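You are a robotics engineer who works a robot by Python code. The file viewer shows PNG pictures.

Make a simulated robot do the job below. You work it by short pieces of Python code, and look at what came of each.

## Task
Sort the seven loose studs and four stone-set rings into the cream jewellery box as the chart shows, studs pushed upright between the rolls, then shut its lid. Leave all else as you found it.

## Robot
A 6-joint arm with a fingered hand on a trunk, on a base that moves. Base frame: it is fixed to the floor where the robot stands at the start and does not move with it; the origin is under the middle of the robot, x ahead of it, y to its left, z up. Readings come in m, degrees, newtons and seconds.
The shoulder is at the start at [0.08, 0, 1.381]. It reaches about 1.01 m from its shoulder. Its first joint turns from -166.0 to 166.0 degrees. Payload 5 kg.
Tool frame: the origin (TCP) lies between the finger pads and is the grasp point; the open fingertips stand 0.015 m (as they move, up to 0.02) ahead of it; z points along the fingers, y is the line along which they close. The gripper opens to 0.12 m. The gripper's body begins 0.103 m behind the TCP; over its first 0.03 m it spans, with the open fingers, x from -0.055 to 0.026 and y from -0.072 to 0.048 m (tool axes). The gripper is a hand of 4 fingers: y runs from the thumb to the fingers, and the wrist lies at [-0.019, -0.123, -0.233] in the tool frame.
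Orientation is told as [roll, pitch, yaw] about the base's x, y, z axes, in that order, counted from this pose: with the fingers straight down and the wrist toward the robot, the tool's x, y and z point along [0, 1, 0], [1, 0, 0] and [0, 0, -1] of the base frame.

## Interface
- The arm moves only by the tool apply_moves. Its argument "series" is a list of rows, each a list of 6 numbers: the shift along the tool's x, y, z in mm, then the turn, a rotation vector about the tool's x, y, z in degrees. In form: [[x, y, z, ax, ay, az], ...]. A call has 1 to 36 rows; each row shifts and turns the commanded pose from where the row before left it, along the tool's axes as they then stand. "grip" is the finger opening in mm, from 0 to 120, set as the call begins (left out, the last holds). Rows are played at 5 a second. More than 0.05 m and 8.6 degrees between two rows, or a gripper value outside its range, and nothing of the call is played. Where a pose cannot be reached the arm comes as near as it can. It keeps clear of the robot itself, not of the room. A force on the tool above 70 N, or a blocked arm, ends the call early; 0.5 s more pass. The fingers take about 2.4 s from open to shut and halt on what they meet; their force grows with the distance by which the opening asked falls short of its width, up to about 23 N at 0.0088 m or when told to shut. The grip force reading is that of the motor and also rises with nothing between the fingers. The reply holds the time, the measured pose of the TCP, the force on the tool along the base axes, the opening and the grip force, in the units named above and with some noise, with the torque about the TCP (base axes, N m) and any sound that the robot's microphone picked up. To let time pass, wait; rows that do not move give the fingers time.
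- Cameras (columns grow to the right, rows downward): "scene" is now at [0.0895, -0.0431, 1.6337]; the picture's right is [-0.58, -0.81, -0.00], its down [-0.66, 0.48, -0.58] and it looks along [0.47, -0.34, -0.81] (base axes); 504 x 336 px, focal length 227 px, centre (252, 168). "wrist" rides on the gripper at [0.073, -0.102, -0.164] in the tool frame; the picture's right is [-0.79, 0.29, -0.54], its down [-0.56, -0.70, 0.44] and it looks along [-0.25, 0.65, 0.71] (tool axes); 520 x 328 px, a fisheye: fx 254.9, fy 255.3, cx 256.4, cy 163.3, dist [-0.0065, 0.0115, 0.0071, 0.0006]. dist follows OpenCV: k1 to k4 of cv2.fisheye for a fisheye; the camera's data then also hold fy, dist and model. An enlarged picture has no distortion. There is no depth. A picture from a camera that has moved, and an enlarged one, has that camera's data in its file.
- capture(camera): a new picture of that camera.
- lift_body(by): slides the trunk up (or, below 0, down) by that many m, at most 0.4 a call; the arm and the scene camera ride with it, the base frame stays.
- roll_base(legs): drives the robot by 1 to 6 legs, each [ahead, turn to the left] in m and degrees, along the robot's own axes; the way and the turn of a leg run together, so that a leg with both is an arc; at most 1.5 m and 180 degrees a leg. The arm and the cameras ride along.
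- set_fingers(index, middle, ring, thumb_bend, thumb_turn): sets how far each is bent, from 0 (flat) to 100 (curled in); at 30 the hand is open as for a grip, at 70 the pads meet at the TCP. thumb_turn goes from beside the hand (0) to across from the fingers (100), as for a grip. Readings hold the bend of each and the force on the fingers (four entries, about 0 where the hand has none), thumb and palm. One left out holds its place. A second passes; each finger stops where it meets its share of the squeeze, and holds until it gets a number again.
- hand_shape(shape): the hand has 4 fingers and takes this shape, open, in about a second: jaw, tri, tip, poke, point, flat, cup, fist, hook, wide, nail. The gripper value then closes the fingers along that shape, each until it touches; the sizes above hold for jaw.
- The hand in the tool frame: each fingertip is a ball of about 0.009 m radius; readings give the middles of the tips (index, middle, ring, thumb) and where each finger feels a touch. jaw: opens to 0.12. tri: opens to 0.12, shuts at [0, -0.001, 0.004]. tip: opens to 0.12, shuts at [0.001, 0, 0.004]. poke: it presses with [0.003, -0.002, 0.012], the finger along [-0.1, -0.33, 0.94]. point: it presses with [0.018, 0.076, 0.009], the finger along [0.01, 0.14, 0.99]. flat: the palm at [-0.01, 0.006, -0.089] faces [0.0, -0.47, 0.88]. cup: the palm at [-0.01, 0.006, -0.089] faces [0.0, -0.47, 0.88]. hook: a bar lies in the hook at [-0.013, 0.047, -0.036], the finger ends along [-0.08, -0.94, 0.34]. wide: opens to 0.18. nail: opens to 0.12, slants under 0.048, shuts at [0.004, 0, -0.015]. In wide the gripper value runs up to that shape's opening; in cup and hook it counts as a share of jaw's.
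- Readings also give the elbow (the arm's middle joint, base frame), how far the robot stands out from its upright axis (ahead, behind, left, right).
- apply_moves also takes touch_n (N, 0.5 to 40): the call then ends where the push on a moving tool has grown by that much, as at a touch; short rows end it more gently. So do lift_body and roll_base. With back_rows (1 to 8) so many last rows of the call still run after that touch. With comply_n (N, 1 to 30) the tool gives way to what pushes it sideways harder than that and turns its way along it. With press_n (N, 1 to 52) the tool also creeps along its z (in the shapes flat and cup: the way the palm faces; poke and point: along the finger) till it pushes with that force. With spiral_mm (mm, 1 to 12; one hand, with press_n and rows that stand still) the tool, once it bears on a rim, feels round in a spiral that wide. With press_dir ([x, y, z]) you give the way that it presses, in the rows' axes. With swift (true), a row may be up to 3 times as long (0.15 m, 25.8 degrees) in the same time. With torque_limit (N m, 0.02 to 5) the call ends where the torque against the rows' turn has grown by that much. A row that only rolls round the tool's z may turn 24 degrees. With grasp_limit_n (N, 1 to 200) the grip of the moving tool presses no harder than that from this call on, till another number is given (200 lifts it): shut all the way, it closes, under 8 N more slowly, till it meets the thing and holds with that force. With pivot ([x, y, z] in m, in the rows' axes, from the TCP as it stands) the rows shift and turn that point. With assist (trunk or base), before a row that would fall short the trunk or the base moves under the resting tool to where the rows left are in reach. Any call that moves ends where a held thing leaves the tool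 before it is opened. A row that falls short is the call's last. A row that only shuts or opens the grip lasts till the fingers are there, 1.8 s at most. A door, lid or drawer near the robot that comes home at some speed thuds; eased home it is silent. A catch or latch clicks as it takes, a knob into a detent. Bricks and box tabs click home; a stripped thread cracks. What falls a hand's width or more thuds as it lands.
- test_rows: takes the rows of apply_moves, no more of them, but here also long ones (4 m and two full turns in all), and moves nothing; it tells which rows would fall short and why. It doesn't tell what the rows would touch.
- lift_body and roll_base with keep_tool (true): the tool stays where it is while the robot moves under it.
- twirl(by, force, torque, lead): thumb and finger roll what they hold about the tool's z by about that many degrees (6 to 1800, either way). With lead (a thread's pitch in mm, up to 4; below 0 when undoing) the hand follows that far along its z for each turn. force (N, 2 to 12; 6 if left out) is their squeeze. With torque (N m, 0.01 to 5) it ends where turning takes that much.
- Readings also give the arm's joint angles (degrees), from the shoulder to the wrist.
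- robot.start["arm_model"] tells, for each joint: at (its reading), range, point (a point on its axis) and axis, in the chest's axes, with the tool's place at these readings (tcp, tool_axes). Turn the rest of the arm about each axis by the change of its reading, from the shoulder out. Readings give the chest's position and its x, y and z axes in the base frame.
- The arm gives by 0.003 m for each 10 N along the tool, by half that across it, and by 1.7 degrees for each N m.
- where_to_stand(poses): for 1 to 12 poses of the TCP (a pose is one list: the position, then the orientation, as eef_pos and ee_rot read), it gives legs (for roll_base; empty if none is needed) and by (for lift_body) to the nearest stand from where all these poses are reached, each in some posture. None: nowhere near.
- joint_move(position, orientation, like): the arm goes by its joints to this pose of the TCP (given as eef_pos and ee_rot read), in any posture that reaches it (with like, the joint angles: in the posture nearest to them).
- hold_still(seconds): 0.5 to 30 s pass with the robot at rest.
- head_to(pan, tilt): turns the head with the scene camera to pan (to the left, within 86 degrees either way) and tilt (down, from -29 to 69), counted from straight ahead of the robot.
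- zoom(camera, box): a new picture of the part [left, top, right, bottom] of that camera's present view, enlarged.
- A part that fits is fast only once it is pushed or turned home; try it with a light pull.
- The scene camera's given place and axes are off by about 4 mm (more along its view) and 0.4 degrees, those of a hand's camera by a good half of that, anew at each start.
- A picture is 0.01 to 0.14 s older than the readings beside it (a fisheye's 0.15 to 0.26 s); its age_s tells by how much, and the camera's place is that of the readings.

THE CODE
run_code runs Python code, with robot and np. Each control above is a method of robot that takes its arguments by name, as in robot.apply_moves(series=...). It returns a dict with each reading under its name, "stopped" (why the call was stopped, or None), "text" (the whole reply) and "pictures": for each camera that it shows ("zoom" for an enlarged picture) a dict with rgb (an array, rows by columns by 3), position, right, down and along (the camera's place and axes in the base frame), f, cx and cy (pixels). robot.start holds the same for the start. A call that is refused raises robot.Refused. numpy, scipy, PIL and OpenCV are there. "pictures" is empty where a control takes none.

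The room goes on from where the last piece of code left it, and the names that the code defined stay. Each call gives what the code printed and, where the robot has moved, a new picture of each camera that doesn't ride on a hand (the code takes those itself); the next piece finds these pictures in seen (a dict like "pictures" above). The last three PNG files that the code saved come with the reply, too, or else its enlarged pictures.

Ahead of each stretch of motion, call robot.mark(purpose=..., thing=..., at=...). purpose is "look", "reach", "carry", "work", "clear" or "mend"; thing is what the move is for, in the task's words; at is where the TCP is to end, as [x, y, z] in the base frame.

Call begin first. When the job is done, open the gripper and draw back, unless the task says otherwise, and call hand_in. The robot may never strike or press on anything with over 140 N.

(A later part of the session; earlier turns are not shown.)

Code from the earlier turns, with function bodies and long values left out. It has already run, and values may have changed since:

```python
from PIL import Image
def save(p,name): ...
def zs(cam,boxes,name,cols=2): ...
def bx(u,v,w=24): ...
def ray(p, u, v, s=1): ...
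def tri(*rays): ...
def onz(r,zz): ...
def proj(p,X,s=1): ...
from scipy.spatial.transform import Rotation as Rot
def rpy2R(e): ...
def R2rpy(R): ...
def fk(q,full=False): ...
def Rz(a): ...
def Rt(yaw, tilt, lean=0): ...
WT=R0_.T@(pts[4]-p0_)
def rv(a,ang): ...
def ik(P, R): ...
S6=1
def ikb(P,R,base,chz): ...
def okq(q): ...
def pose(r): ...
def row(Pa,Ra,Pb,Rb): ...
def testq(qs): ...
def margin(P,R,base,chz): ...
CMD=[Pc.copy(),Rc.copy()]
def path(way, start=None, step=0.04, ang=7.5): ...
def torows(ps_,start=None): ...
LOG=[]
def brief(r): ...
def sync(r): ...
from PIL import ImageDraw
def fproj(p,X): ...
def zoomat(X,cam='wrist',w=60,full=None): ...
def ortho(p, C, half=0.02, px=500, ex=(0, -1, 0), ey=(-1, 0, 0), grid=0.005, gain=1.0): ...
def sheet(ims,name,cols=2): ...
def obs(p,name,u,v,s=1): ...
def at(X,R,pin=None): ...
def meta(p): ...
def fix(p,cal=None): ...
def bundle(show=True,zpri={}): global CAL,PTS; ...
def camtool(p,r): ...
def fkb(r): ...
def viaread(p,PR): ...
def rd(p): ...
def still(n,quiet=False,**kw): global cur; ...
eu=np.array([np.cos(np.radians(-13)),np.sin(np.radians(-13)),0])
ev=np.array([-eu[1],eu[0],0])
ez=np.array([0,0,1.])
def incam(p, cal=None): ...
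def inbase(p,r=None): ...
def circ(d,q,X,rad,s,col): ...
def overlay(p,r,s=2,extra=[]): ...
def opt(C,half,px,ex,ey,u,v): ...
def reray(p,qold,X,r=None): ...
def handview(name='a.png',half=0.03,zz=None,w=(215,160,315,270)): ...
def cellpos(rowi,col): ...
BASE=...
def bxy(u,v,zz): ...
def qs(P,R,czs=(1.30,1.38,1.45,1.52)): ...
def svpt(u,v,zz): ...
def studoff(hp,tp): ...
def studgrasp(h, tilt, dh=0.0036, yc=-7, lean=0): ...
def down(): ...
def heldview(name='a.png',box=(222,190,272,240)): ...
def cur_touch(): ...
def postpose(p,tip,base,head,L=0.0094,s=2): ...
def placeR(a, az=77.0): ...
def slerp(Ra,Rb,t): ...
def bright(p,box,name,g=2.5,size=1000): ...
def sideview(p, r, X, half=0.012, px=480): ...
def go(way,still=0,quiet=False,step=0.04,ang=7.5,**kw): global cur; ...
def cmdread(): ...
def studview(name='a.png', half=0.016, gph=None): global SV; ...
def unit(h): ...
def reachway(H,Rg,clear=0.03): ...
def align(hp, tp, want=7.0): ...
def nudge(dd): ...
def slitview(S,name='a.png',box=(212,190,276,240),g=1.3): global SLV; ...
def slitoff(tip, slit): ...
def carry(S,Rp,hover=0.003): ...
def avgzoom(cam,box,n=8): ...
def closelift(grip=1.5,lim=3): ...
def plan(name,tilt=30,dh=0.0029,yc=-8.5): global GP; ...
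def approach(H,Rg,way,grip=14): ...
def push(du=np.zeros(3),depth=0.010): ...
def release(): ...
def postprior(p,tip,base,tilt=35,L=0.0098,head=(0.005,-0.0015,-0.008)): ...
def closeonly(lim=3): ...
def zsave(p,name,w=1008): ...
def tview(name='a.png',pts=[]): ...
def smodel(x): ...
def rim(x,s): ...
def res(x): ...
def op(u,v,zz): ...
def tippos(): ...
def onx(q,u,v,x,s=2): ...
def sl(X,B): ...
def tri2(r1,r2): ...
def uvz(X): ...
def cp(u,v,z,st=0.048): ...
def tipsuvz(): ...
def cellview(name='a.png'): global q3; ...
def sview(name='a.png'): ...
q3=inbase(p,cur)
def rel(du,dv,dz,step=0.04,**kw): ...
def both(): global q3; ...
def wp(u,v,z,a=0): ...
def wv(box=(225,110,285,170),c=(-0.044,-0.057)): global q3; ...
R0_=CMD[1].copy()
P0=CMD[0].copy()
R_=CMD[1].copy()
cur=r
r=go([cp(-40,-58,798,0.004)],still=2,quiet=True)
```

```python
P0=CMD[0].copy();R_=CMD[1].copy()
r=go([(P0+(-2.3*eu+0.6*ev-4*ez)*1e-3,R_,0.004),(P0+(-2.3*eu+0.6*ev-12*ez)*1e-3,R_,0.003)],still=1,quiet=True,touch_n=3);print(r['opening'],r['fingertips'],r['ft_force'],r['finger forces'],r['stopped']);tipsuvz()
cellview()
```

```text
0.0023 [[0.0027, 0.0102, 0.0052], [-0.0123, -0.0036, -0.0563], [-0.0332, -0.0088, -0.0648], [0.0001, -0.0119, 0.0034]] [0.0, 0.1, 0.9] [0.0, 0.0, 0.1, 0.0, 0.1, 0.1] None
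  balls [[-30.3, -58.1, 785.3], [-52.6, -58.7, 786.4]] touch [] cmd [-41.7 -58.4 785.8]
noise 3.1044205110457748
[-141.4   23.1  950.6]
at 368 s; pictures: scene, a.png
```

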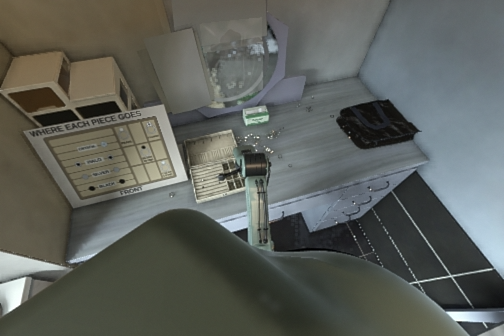

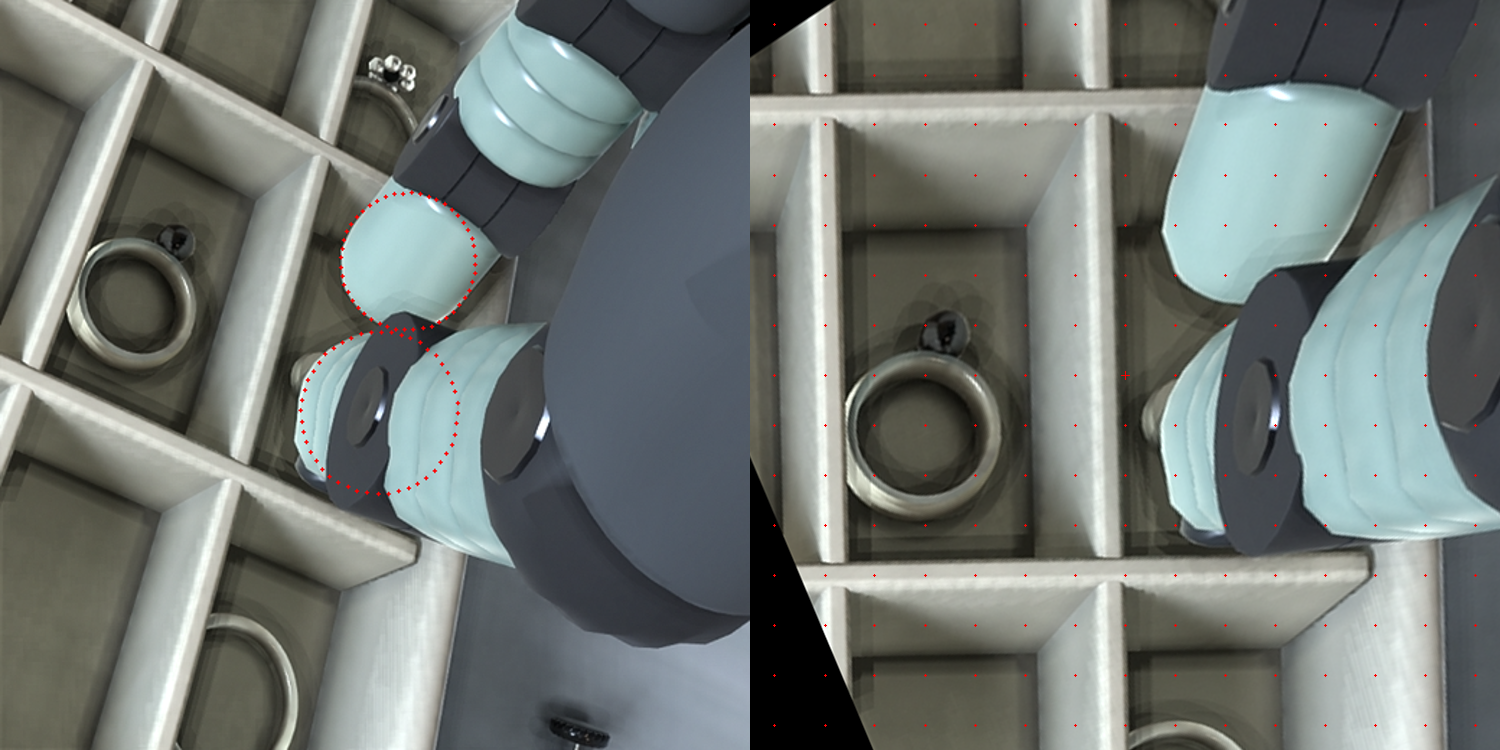

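```python
r=rel(-0.3,-0.2,-5,step=0.002,still=1,quiet=True,touch_n=3);print(r['opening'],r['fingertips'][0],r['fingertips'][3],r['ft_force'],r['finger forces'],r['stopped']);tipsuvz()
if not r['stopped']:
    r=rel(0,0,-5,step=0.001,still=1,quiet=True,touch_n=3);print(r['opening'],r['fingertips'][0],r['fingertips'][3],r['ft_force'],r['finger forces'],r['stopped']);tipsuvz()
cellview()
```

```text
0.0001 [0.0027, 0.0102, 0.0052] [-0.0004, -0.0114, 0.0043] [0.9, -0.7, 1.1] [0.0, 0.1, 0.0, 0.0, 1.1, 0.1] None
  balls [[-31.2, -57.3, 780.5], [-53.1, -58.4, 780.7]] touch [[-64.3, -57.9, 782.0]] cmd [-42.  -58.4 780.9]
0.0045 [0.0042, 0.0086, 0.0039] [0.0001, -0.0111, 0.0026] [-0.3, -1.0, 1.1] [3.1, 0.0, 0.0, 0.0, 3.1, 0.0] stopped in row 5: the force on the tool changed by as much as was asked; the commanded pose now lies on the row's line, as far along as the tool got
  balls [[-32.7, -57.0, 779.1], [-52.7, -59.3, 779.7]] touch [[-21.4, -58.5, 782.3], [-64.5, -59.3, 781.7]] cmd [-41.9 -59.3 778.2]
noise 1.1017585590537025
[-142.2   22.6  943.1]
at 371 s; pictures: scene, a.png
```

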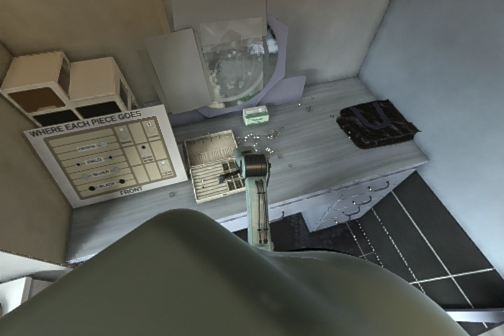

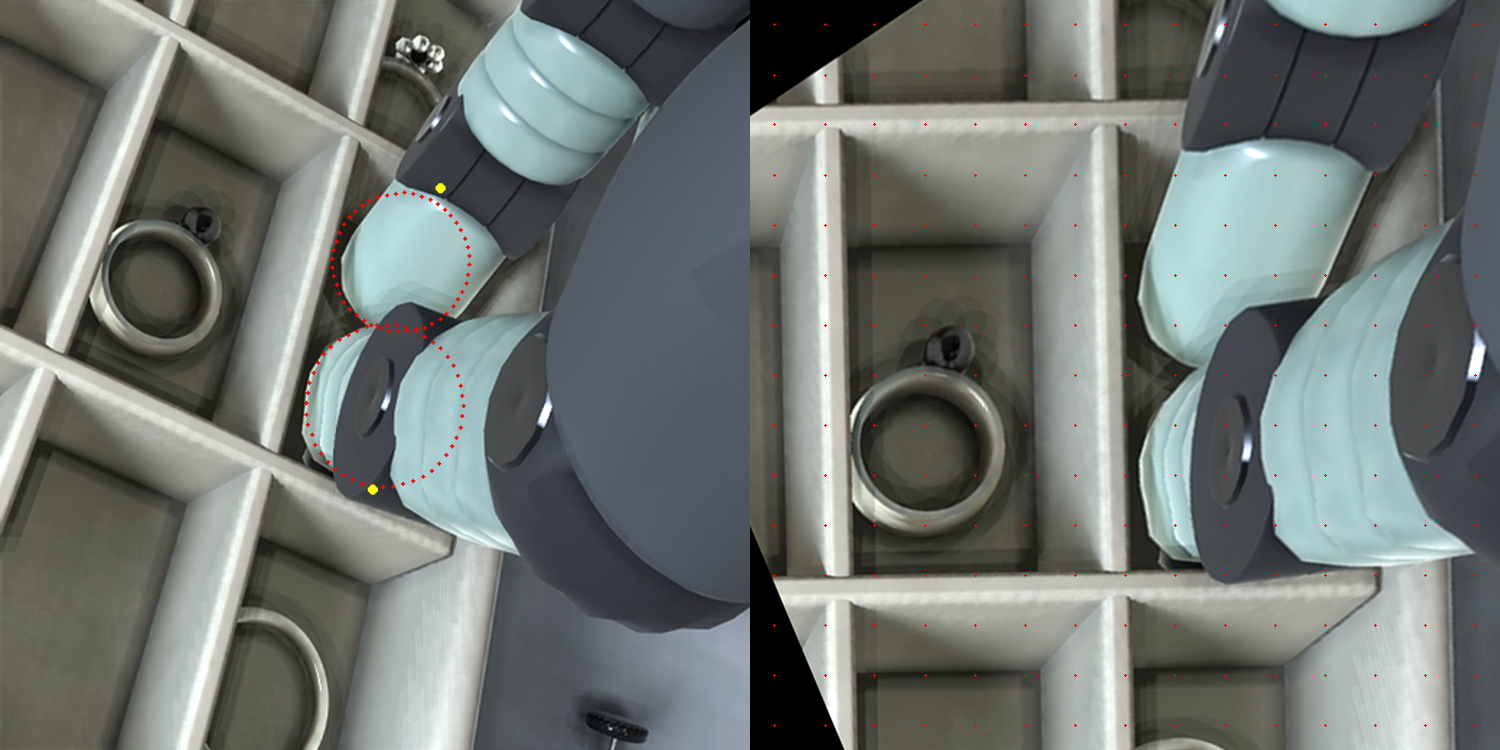

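```python
r=rel(0,-1.0,-3,step=0.0008,still=2,quiet=True,touch_n=5);print(r['opening'],r['fingertips'][0],r['fingertips'][3],r['ft_force'],r['finger forces'],r['stopped']);tipsuvz()
cellview()
```

```text
0.006 [0.0042, 0.0086, 0.0039] [0.0001, -0.0111, 0.0026] [0.0, -1.4, 2.4] [4.9, 0.0, 0.0, 0.1, 5.6, 0.0] stopped in row 5: the force on the tool changed by as much as was asked; the commanded pose now lies on the row's line, as far along as the tool got
  balls [[-33.1, -57.2, 779.6], [-53.1, -59.6, 780.2]] touch [[-20.8, -58.1, 782.4], [-65.2, -57.9, 782.7]] cmd [-42.3 -59.7 778.7]
noise 1.1442880771964297
[-143.1   22.2  943.4]
at 373 s; pictures: scene, a.png
```

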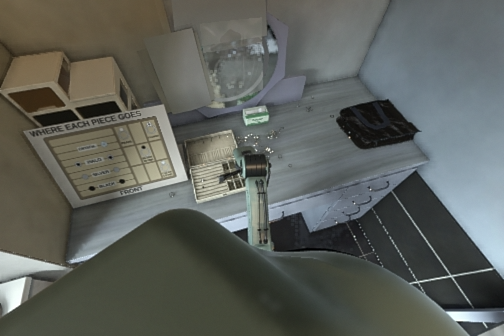

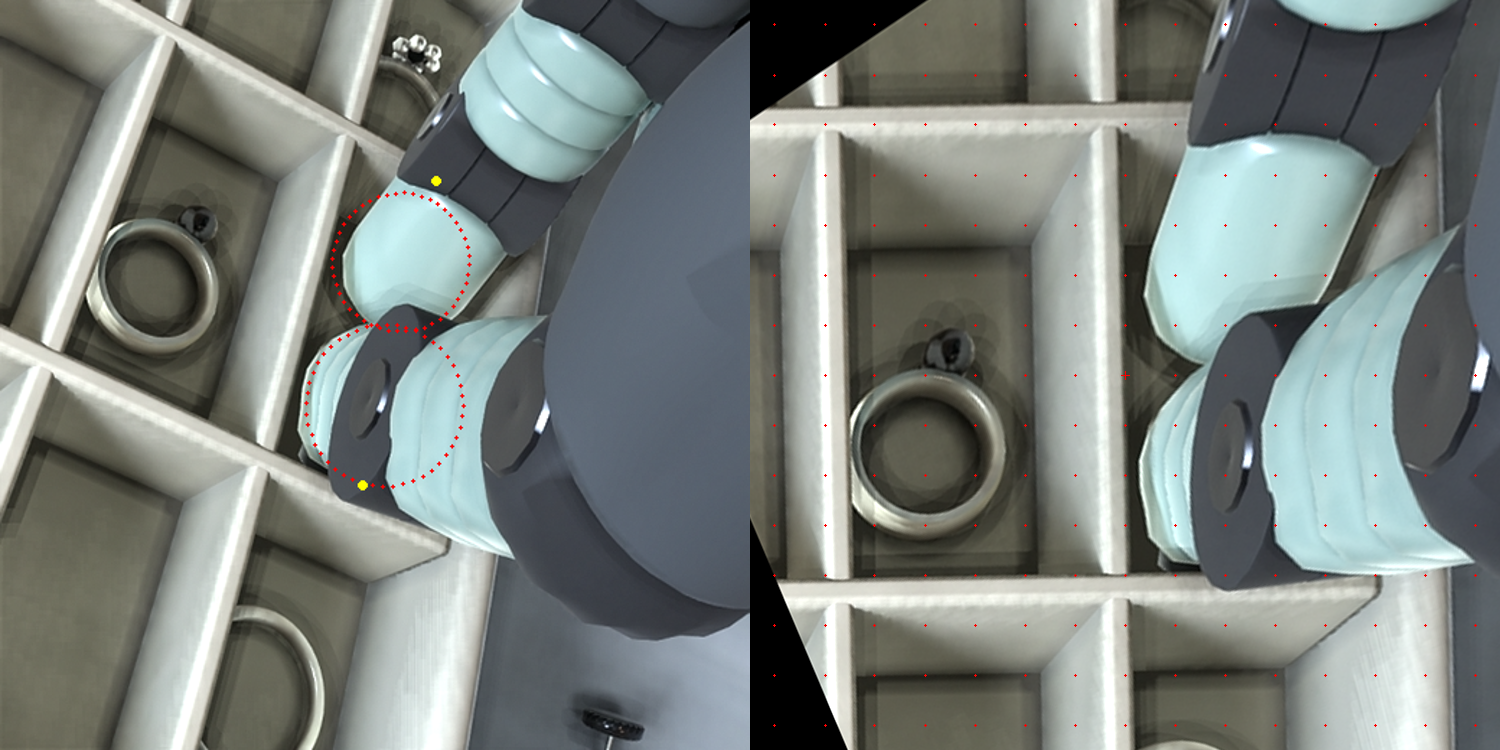

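```python
def rep(r): print(r['clock'],r['opening'],r['fingertips'][0],r['fingertips'][3],r['ft_force'],r['finger forces'],r['finger_force'],r['stopped']);tipsuvz()
r=go([(CMD[0]-0.0025*ez,CMD[1],0.0007)],still=2,quiet=True,grip=0,grasp_limit_n=3.5,touch_n=5);rep(r)
cellview()
```

```text
374.6 0.0 [0.0034, 0.0053, 0.0052] [-0.001, -0.0071, 0.0023] [-0.1, -0.1, 1.0] [0.0, 0.0, 0.0, 0.0, 0.0, 0.0] 3.1 None
  balls [[-35.5, -56.2, 774.6], [-48.4, -59.5, 777.1]] touch [] cmd [-42.  -59.  775.7]
noise 1.2335090948575858
[-141.8   23.9  940. ]
at 375 s; pictures: scene, a.png
```

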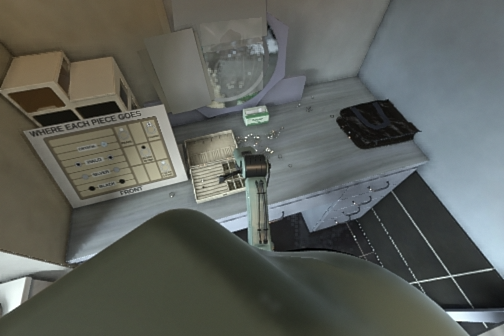

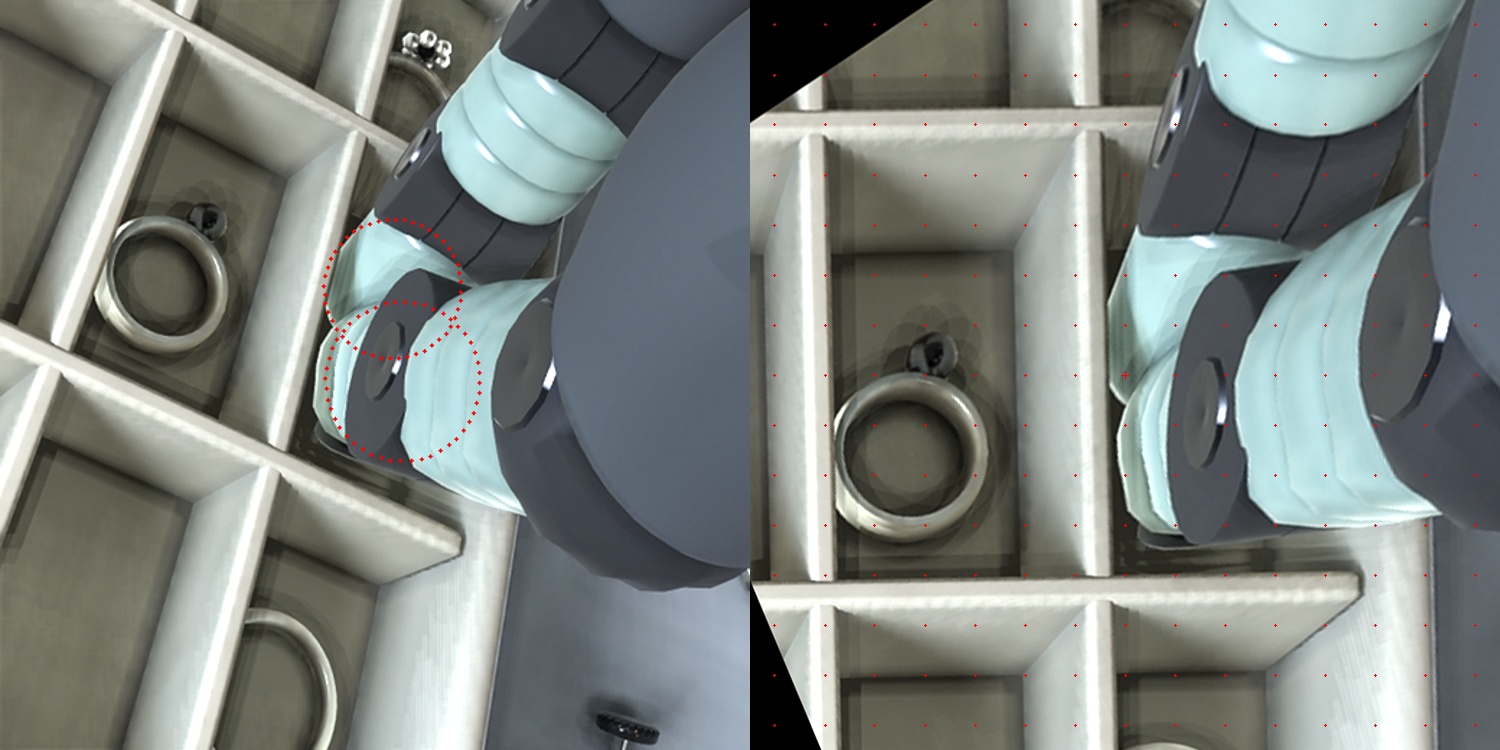

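```python
r=rel(0,0,22,step=0.005,still=1,quiet=True);rep(r)
cellview();p5=sview('b.png')
```

```text
375.9 0.0 [0.0034, 0.0053, 0.0052] [-0.001, -0.0071, 0.0023] [0.1, 0.5, 0.3] [0.0, 0.0, 0.1, 0.0, 0.0, 0.0] 3.3 None
  balls [[-35.4, -56.1, 797.4], [-48.3, -59.4, 799.9]] touch [] cmd [-41.7 -58.6 797.8]
noise 8.234824169586553
[-141.8   24.2  962.6]
noise 1.2961938797697343
at 378 s; pictures: scene, a.png, b.png
```

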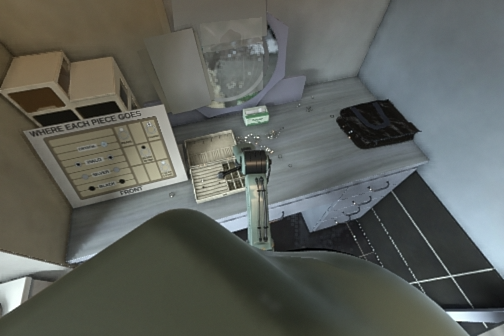

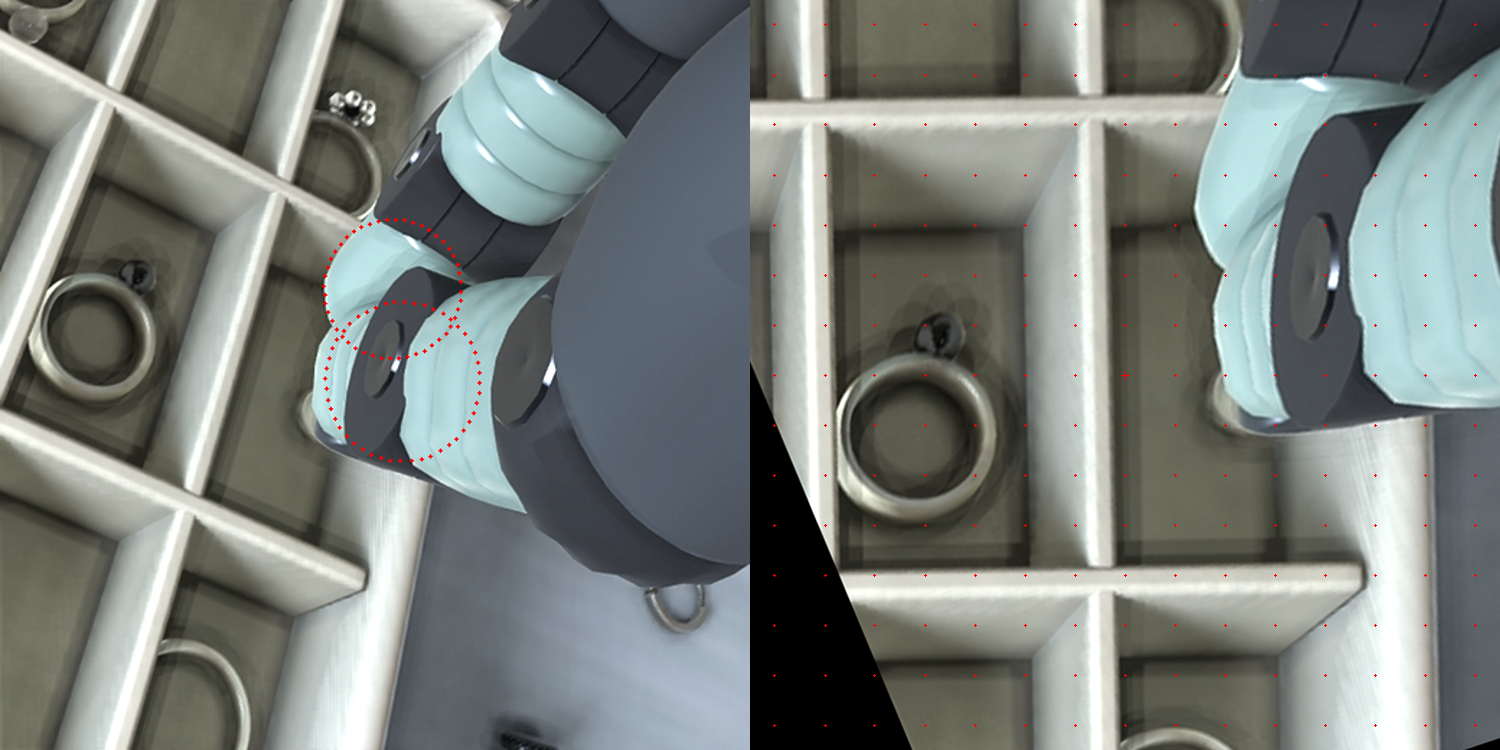

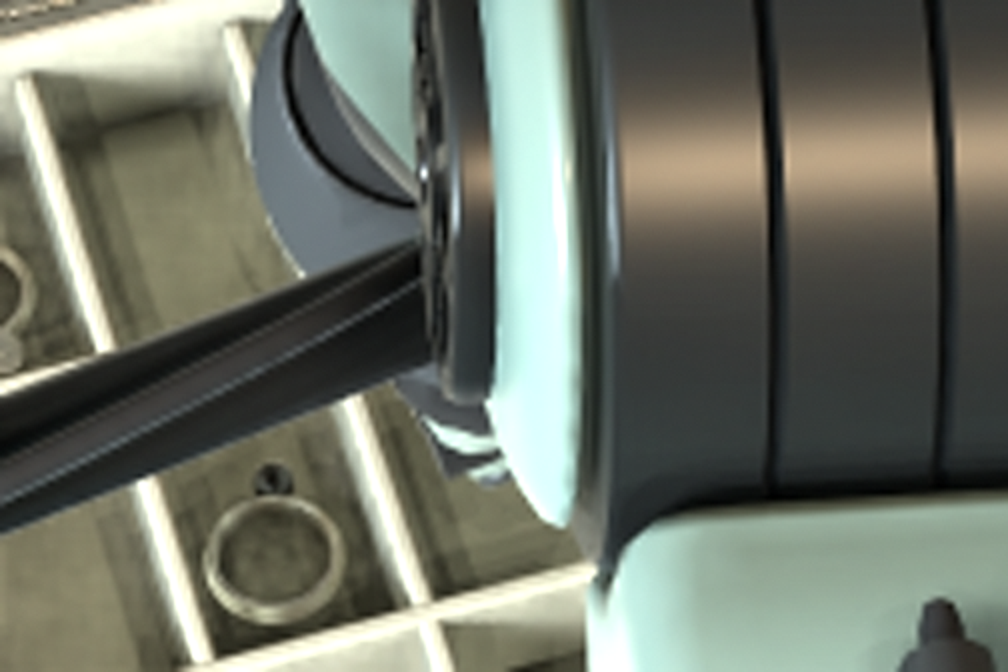

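```python
print(cur['bend'])
Rc=Rt(35,0,0);PM=np.array([-0.0067,0.060,0.0045])
for z in (820,776): print(qs(*cp(-42,-60,z)[:2],[1.302]))
print(robot.test_rows(series=torows(path([cp(-42,-60,820),cp(-42,-60,776)])))['text'])
for r in LOG[-45:]:
    Pm,Rm=pose(r);print(r['clock'],r['shape'],r['ee_rot'],uvz(Pm+Rm@np.array(r['fingertips'][0])).tolist(),r['finger forces'][0],[ (np.round((np.array(t)-r['fingertips'][0])*1000,1)).tolist() for t in r.get('touch',[]) if isinstance(t,(list,tuple))])
```

```text
[70.0, 97.0, 99.0, 70.0, 100.0]
[[-38, 15, 106, -13, -122, -110]]
[[-38, 13, 101, -12, -115, -108]]
every row is in reach
fingertips at the last pose, as now bent (base frame): [[0.492, -0.55, 0.775], [0.493, -0.568, 0.844], [0.503, -0.587, 0.852], [0.484, -0.56, 0.777]]
289.9 tip [-8.1, -12.6, -23.4] [-34.5, -60.7, 777.8] 0.1 []
296.3 tip [-8.3, -12.7, -23.3] [-38.6, -54.7, 780.6] 0.0 []
297.3 tip [-8.2, -12.8, -22.9] [-38.5, -58.0, 804.2] 0.1 []
299.2 point [-8.3, -12.7, -22.9] [29.4, -54.5, 821.3] 0.0 []
300.2 point [-8.2, -12.7, -22.9] [29.3, -55.9, 862.4] 0.1 []
303.0 point [0.1, -10.9, -95.1] [-40.9, -56.5, 794.1] 0.1 []
303.8 point [0.1, -10.9, -95.1] [-42.4, -58.1, 789.9] 0.1 []
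306.2 point [0.1, -11.0, -95.1] [-40.6, -59.2, 778.8] 2.4 [[0.8, 6.8, 5.9]]
308.0 point [0.3, -11.4, -95.2] [-41.3, -60.3, 780.8] 6.1 [[1.3, 7.4, 6.5]]
310.4 point [0.7, -12.1, -95.3] [-42.2, -58.0, 778.6] 14.6 [[1.3, 7.4, 4.4]]
311.8 point [-0.5, -10.5, -94.7] [-40.0, -55.5, 805.1] 0.0 []
314.1 point [-0.1, -1.7, -34.7] [34.4, -66.1, 817.7] 0.1 []
315.0 tip [0.0, -1.7, -34.9] [19.9, -78.2, 813.2] 0.1 []
317.4 tip [-2.4, -11.9, -21.5] [-5.9, -64.0, 805.4] 0.1 []
320.9 tip [-2.9, -11.8, -21.5] [-31.4, -57.1, 803.1] 0.0 []
322.0 tip [-2.9, -11.9, -21.5] [-33.3, -56.7, 786.9] 0.0 [[-3.6, -30.1, -1.1]]
322.6 tip [-2.9, -11.8, -21.5] [-29.8, -57.9, 786.4] 0.5 [[4.8, 7.9, 5.4], [-3.5, -34.5, -3.2]]
324.1 tip [-2.9, -11.9, -21.5] [-31.8, -57.4, 777.6] 0.0 []
327.5 tip [-2.9, -11.9, -21.5] [-31.8, -57.2, 804.7] 0.1 []
330.7 tip [-1.9, -10.7, -32.9] [-31.1, -59.6, 816.6] 0.0 []
332.4 point [-2.0, -10.7, -32.8] [43.0, -68.6, 838.8] 0.0 []
335.1 point [0.0, -11.1, -95.1] [-35.8, -59.3, 794.4] 0.1 []
335.8 point [-0.1, -11.3, -95.1] [-32.1, -61.2, 790.6] 1.4 [[2.5, 7.6, 7.3]]
336.7 point [0.2, -11.5, -95.2] [-31.4, -60.1, 791.0] 1.0 [[-3.2, 7.8, 8.6]]
339.4 point [-0.1, -10.9, -94.6] [-27.7, -57.5, 775.1] 0.0 []
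340.0 point [0.0, -10.9, -94.6] [-29.1, -57.8, 784.4] 0.0 []
340.7 point [-0.1, -10.9, -94.6] [-33.4, -60.0, 784.0] 0.1 []
342.7 point [-0.3, -11.1, -94.5] [-36.3, -58.4, 779.7] 3.2 [[1.0, 6.5, 5.5]]
346.4 point [0.1, -11.6, -25.7] [-50.5, -56.6, 779.2] 4.8 [[-0.7, 6.6, 5.7]]
349.0 point [-0.2, -11.1, -55.2] [-87.0, -168.4, 775.0] 0.1 []
351.1 point [0.2, -11.0, -26.1] [-51.1, -59.9, 794.9] 0.0 []
353.5 point [0.2, -11.1, -26.1] [-50.3, -59.5, 779.0] 4.3 [[2.3, 6.2, 5.8]]
355.2 point [0.2, 8.2, -4.9] [-54.0, -59.3, 781.7] 0.1 []
357.2 point [0.2, 8.1, -4.9] [-53.2, -60.1, 775.8] 0.7 [[-2.9, 8.5, 8.1]]
358.5 point [0.2, 8.1, -4.9] [-52.3, -58.9, 775.3] 0.2 []
359.7 point [0.2, 8.2, -5.0] [-50.5, -59.0, 775.2] 0.0 []
361.0 point [0.2, 8.1, -5.0] [-54.1, -58.3, 815.9] 0.0 []
365.1 tip [-0.4, -1.7, -17.7] [-19.2, -59.0, 811.8] 0.1 []
367.1 tip [0.0, -1.9, -18.1] [-29.0, -58.9, 797.5] 0.0 []
368.4 tip [0.0, -1.9, -18.1] [-30.3, -58.1, 785.3] 0.0 []
369.8 tip [0.0, -1.9, -18.1] [-31.2, -57.3, 780.5] 0.0 [[-3.6, -32.8, -2.5]]
371.4 tip [0.0, -1.9, -18.1] [-32.7, -57.0, 779.1] 3.1 [[-0.5, 11.4, -2.8], [-5.2, -31.4, -3.7]]
372.9 tip [0.0, -2.0, -18.0] [-33.1, -57.2, 779.6] 4.9 [[0.2, 12.4, -2.4], [-3.5, -31.8, -4.2]]
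374.6 tip [0.0, -1.9, -18.1] [-35.5, -56.2, 774.6] 0.0 []
375.9 tip [0.0, -2.0, -18.2] [-35.4, -56.1, 797.4] 0.0 []
at 380 s; pictures: scene
```

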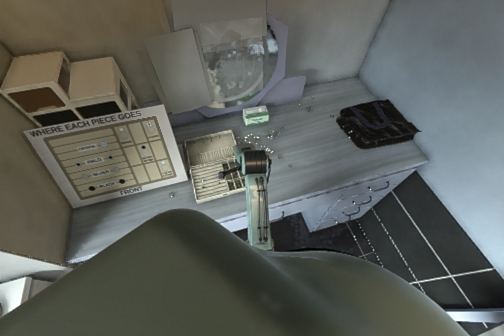

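```python
robot.mark(purpose='mend',thing='crystal stud',at=[float(x) for x in cp(-42,-60,822)[0]])
r=go([(CMD[0]+0.02*ez,CMD[1],0.02),cp(-42,-60,826,0.012)],still=3,grip=86,grasp_limit_n=200)
print(r['bend'],r['fingertips'])
r=robot.set_fingers(middle=30,thumb_bend=8);cur=r;LOG.append(r);print(r['bend'],r['fingertips'],r['finger forces'],r['stopped'])
p=robot.capture(camera='wrist')['pictures']['wrist'];Image.fromarray(p['rgb']).resize((1040,656),Image.BICUBIC).save('a.png')
```

```text
t 382.7 pos [0.4899, -0.5559, 0.8296] rot [0.0, -0.2, 35.1] F [0.3, 0.1, 0.2] open 0.0893 gf 0.1 ff [0.0, 0.0, 0.0, 0.1, 0.0, 0.0] stop None
  tips [0.0002, 0.052, 0.0042] [0.0003, -0.0531, 0.0047] q [-37.9, 15.2, 0.0, 106.2, 38.0, -107.3, -60.5] chz 1.3024
   ['mean force: [0.01, 0.14, -0.01]', "joints allow a turn about the tool's z of: [130.0, -10.0]"]
[41.0, 93.0, 95.0, 41.0, 99.0] [[0.0002, 0.052, 0.0042], [-0.0113, -0.0043, -0.0559], [-0.033, -0.0084, -0.0646], [0.0003, -0.0531, 0.0047]]
[41.0, 81.0, 95.0, 7.0, 98.0] [[0.0002, 0.052, 0.0042], [-0.0129, 0.0041, -0.0333], [-0.033, -0.0084, -0.0646], [-0.0048, -0.089, -0.0071]] [0.1, 0.0, 0.0, 0.0, 0.1, 0.0] None
at 384 s; pictures: scene, a.png
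```

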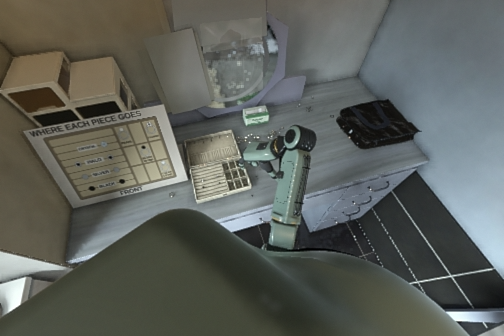

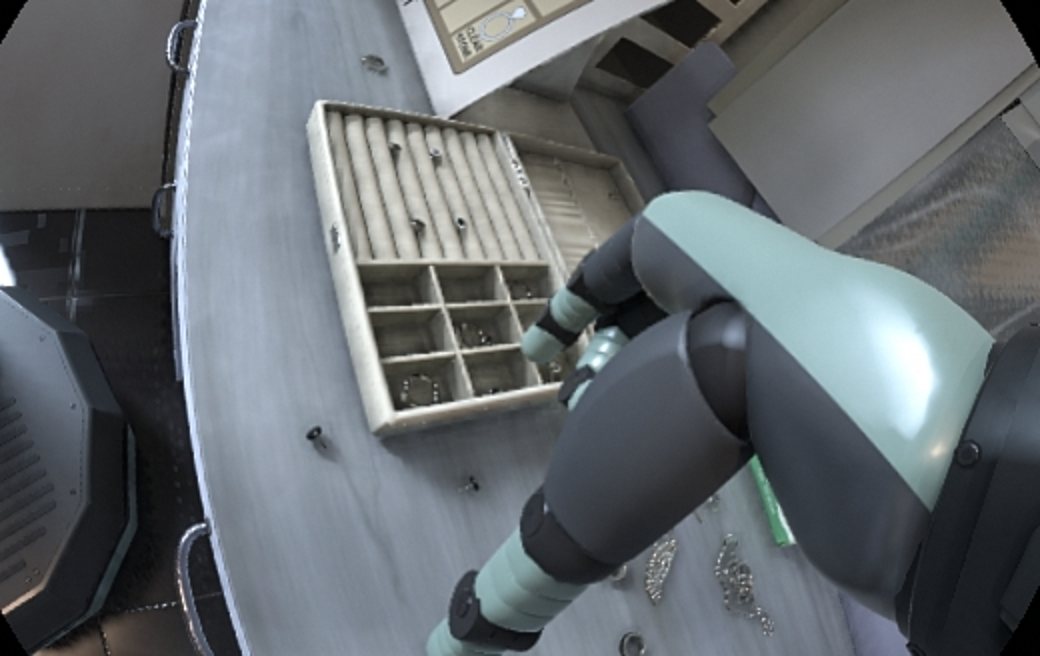

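```python
r=robot.hold_still(seconds=1.5);cur=r;LOG.append(r);print(r['bend'],r['fingertips'],r['finger forces'],r['stopped'])
p=robot.capture(camera='wrist')['pictures']['wrist'];Image.fromarray(p['rgb']).resize((1040,656),Image.BICUBIC).save('a.png')
```

```text
[41.0, 53.0, 95.0, 0.0, 99.0] [[0.0002, 0.052, 0.0042], [-0.0137, 0.0418, -0.0102], [-0.033, -0.0084, -0.0646], [-0.0048, -0.089, -0.0071]] [0.0, 0.0, 0.0, 0.1, 0.0, 0.0] None
at 385 s; pictures: scene, a.png
```

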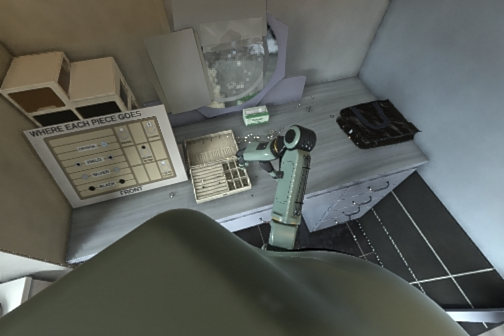

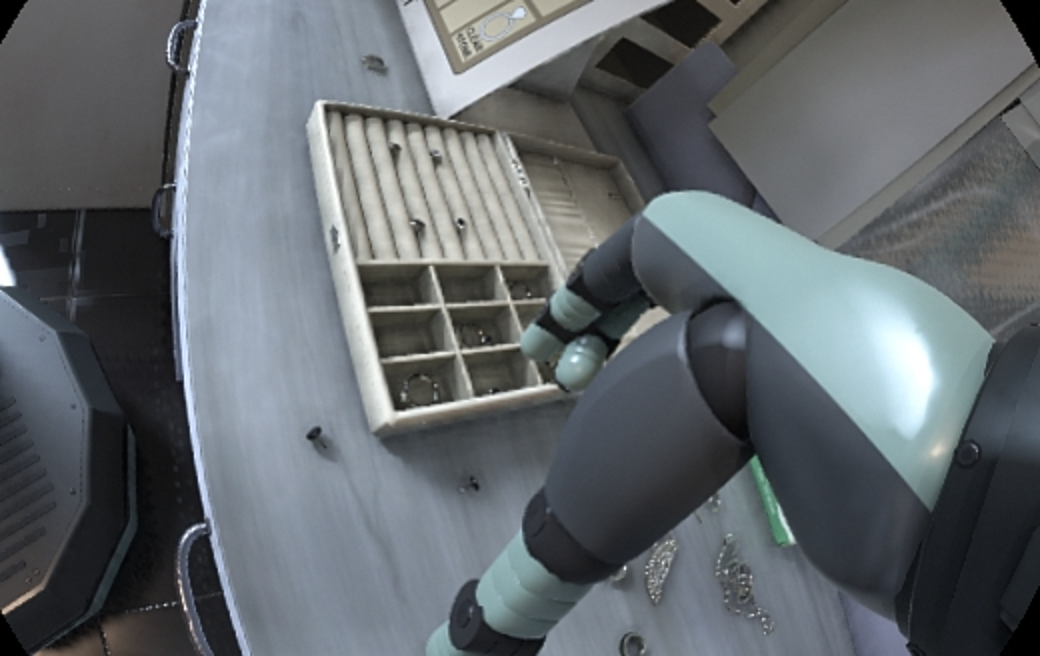

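```python
r=robot.hold_still(seconds=1.5);cur=r;LOG.append(r);print(r['bend'],r['fingertips'],r['finger forces'],r['stopped'])
p=avgzoom('wrist',[225,130,325,230],2)
def ov2(p,r,s=1,extra=[]):
    im=Image.fromarray(np.clip(p['rgb']*1.3,0,255).astype('u1'));im=im.resize((im.width*s,im.height*s),Image.BICUBIC);d=ImageDraw.Draw(im);q=incam(p)
    circ(d,q,r['fingertips'][0],0.009,s,(255,0,0));circ(d,q,r['fingertips'][1],0.009,s,(0,0,255))
    for X in extra:
        u=proj(q,X,s);d.ellipse([u[0]-3,u[1]-3,u[0]+3,u[1]+3],fill=(255,255,0))
    return im
ov2(p,cur,2).save('a.png')
print(WT,R0_,S6)
```

```text
[41.0, 39.0, 95.0, 17.0, 99.0] [[0.0002, 0.052, 0.0042], [-0.0145, 0.057, 0.0008], [-0.033, -0.0084, -0.0646], [-0.0052, -0.0865, -0.0048]] [0.0, 0.0, 0.1, 0.0, 0.0, 0.1] None
noise 3.130687895442167
[-0.0194 -0.123  -0.233 ] [[ 0.4393  0.8812  0.1744]
 [ 0.8983 -0.4317 -0.0816]
 [ 0.0034  0.1925 -0.9813]] 1
at 387 s; pictures: scene, a.png
```

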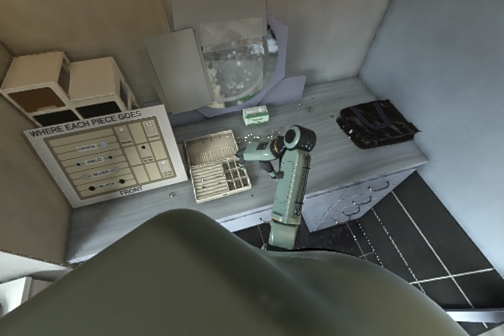

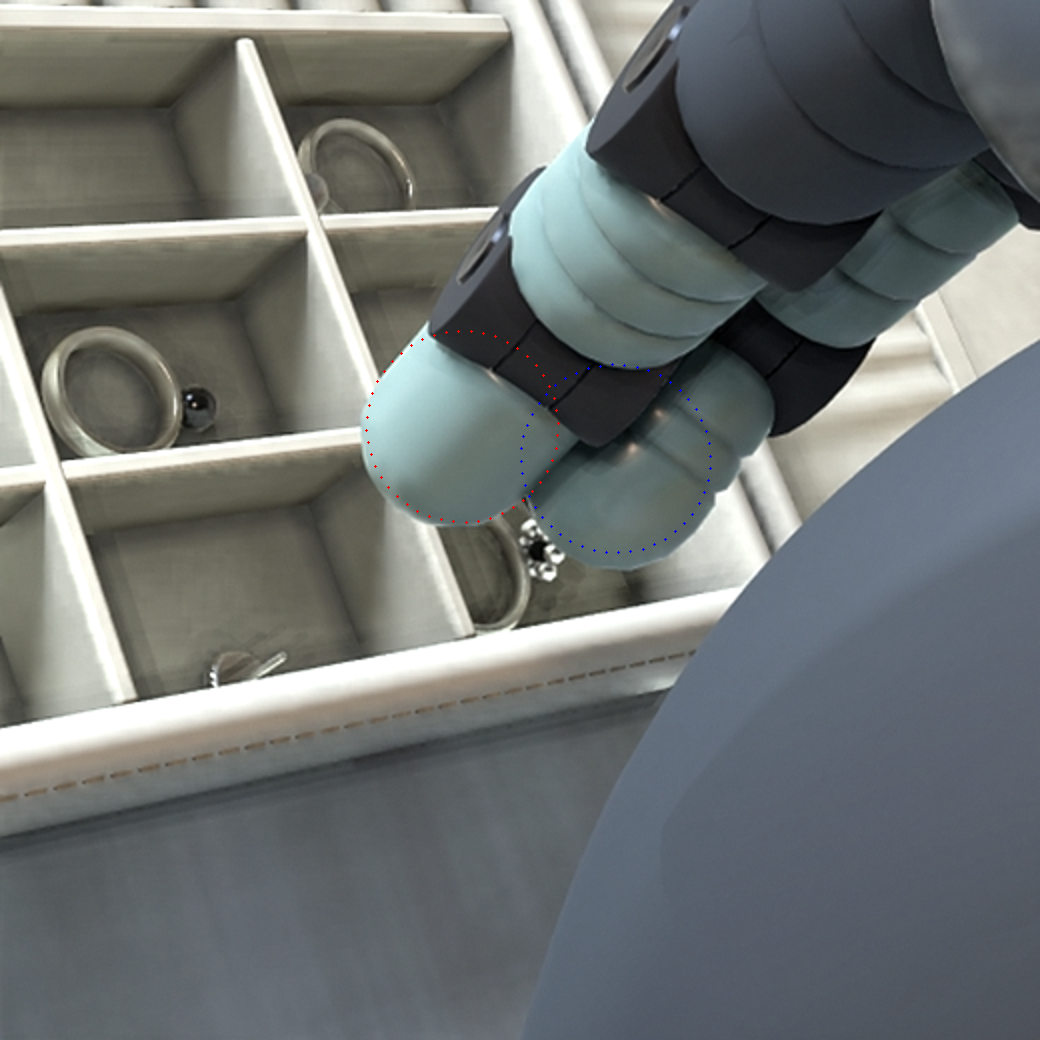

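```python
r=robot.hold_still(seconds=1.5);cur=r;LOG.append(r);print(r['bend'],r['fingertips'],r['finger forces'],r['stopped'])
q=np.radians(r['joint angles']);Pm,Rm=pose(r);Rb=Rz(BASE[2])
Rf=rv([0,0,-1],q[0])@rv([0,-1,0],q[1]+q[3]);M=Rot.from_euler('ZYZ',[-q[4],-q[5]*S6,-q[6]]).as_matrix()
R0_=M.T@Rf.T@(Rb.T@Rm);print(np.round(R0_,3));print(qs(Pm,Rm,[1.302]),r['joint angles'])
p=avgzoom('wrist',[225,130,325,230],2);ov2(p,cur,2).save('a.png')
```

```text
[41.0, 30.0, 95.0, 15.0, 99.0] [[0.0002, 0.052, 0.0042], [-0.0145, 0.0691, 0.0052], [-0.033, -0.0084, -0.0646], [-0.005, -0.087, -0.0052]] [0.0, 0.0, 0.0, 0.1, 0.0, 0.0] None
[[ 0.001  0.798 -0.602]
 [ 1.    -0.001  0.   ]
 [-0.001 -0.602 -0.798]]
[[-38, 15, 106, 38, -107, -61]] [-37.9, 15.2, 0.0, 106.2, 38.0, -107.3, -60.5]
noise 1.171831108535922
at 388 s; pictures: scene, a.png
```

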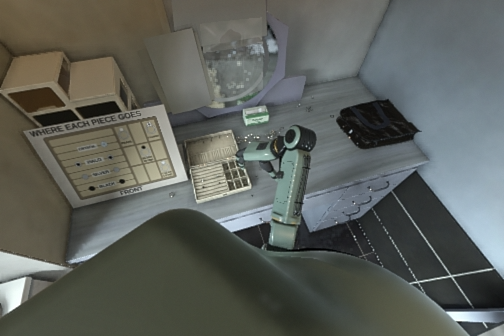

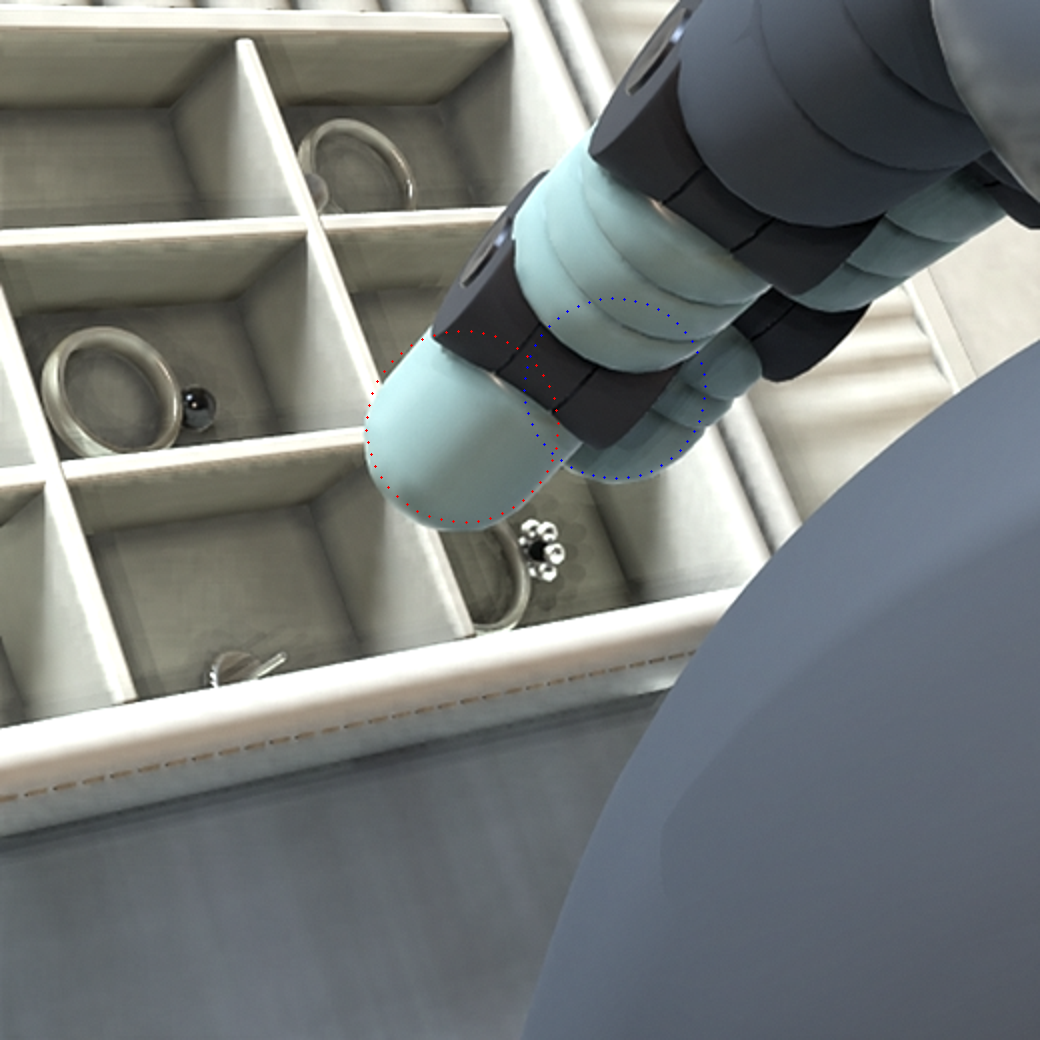

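```python
def cview(name='a.png',box=(225,130,325,230),c=(-0.042,-0.057),z=0.782):
    global q3
    p=avgzoom('wrist',list(box),2);q3=inbase(p,cur)
    sheet([ov2(p,cur,2,cur_touch()).resize((750,750),Image.BICUBIC),ortho(dict(q3,rgb=p['rgb']),bxy(c[0],c[1],z),0.03125,750,ex=-ev,ey=-eu,grid=0.005,gain=1.3)],name);print('cam',uvz(q3['position']))
def cpx(x,y,z,c=(-42,-57),z0=782):
    C=uvz(q3['position']);X=np.array([c[0]-(y-375)/12,c[1]-(x-1125)/12,z0]);return np.round(C+(X-C)*(C[2]-z)/(C[2]-z0),1)
def two():
    Pm,Rm=pose(cur);ft=[np.array(t) for t in cur['fingertips']]
    print(cur['clock'],'I',uvz(Pm+Rm@ft[0]).tolist(),'M',uvz(Pm+Rm@ft[1]).tolist(),'d %.1f'%(np.linalg.norm(ft[0]-ft[1])*1e3),'bend',cur['bend'][:2],'ff',cur['finger forces'],'F',cur['ft_force'],'stop',cur['stopped'])
    for k,t in enumerate(cur['touch']):
        if isinstance(t,(list,tuple)): print('   touch',k,uvz(Pm+Rm@np.array(t)).tolist(),'rel',np.round((np.array(t)-ft[k])*1e3,1).tolist())
cview();two()
for y in (35,44,50): print(y,qs(*at(bxy(-0.042,-0.060,0.776),Rt(y,0,0),PM),[1.302,1.36,1.42]))
```

```text
noise 1.9799396401272735
cam [-209.5 -126.7  993.3]
388.5 I [-51.5, -61.5, 825.5] M [-29.1, -58.6, 824.5] d 22.6 bend [41.0, 30.0] ff [0.0, 0.0, 0.0, 0.1, 0.0, 0.0] F [-0.1, -0.3, 0.4] stop None
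Traceback (most recent call last):
  File "code204", line 12, in <module>
    cview();two()
            ~~~^^
  File "code204", line 10, in two
    for k,t in enumerate(cur['touch']):
                         ~~~^^^^^^^^^
KeyError: 'touch'
at 388 s; pictures: a.png
```

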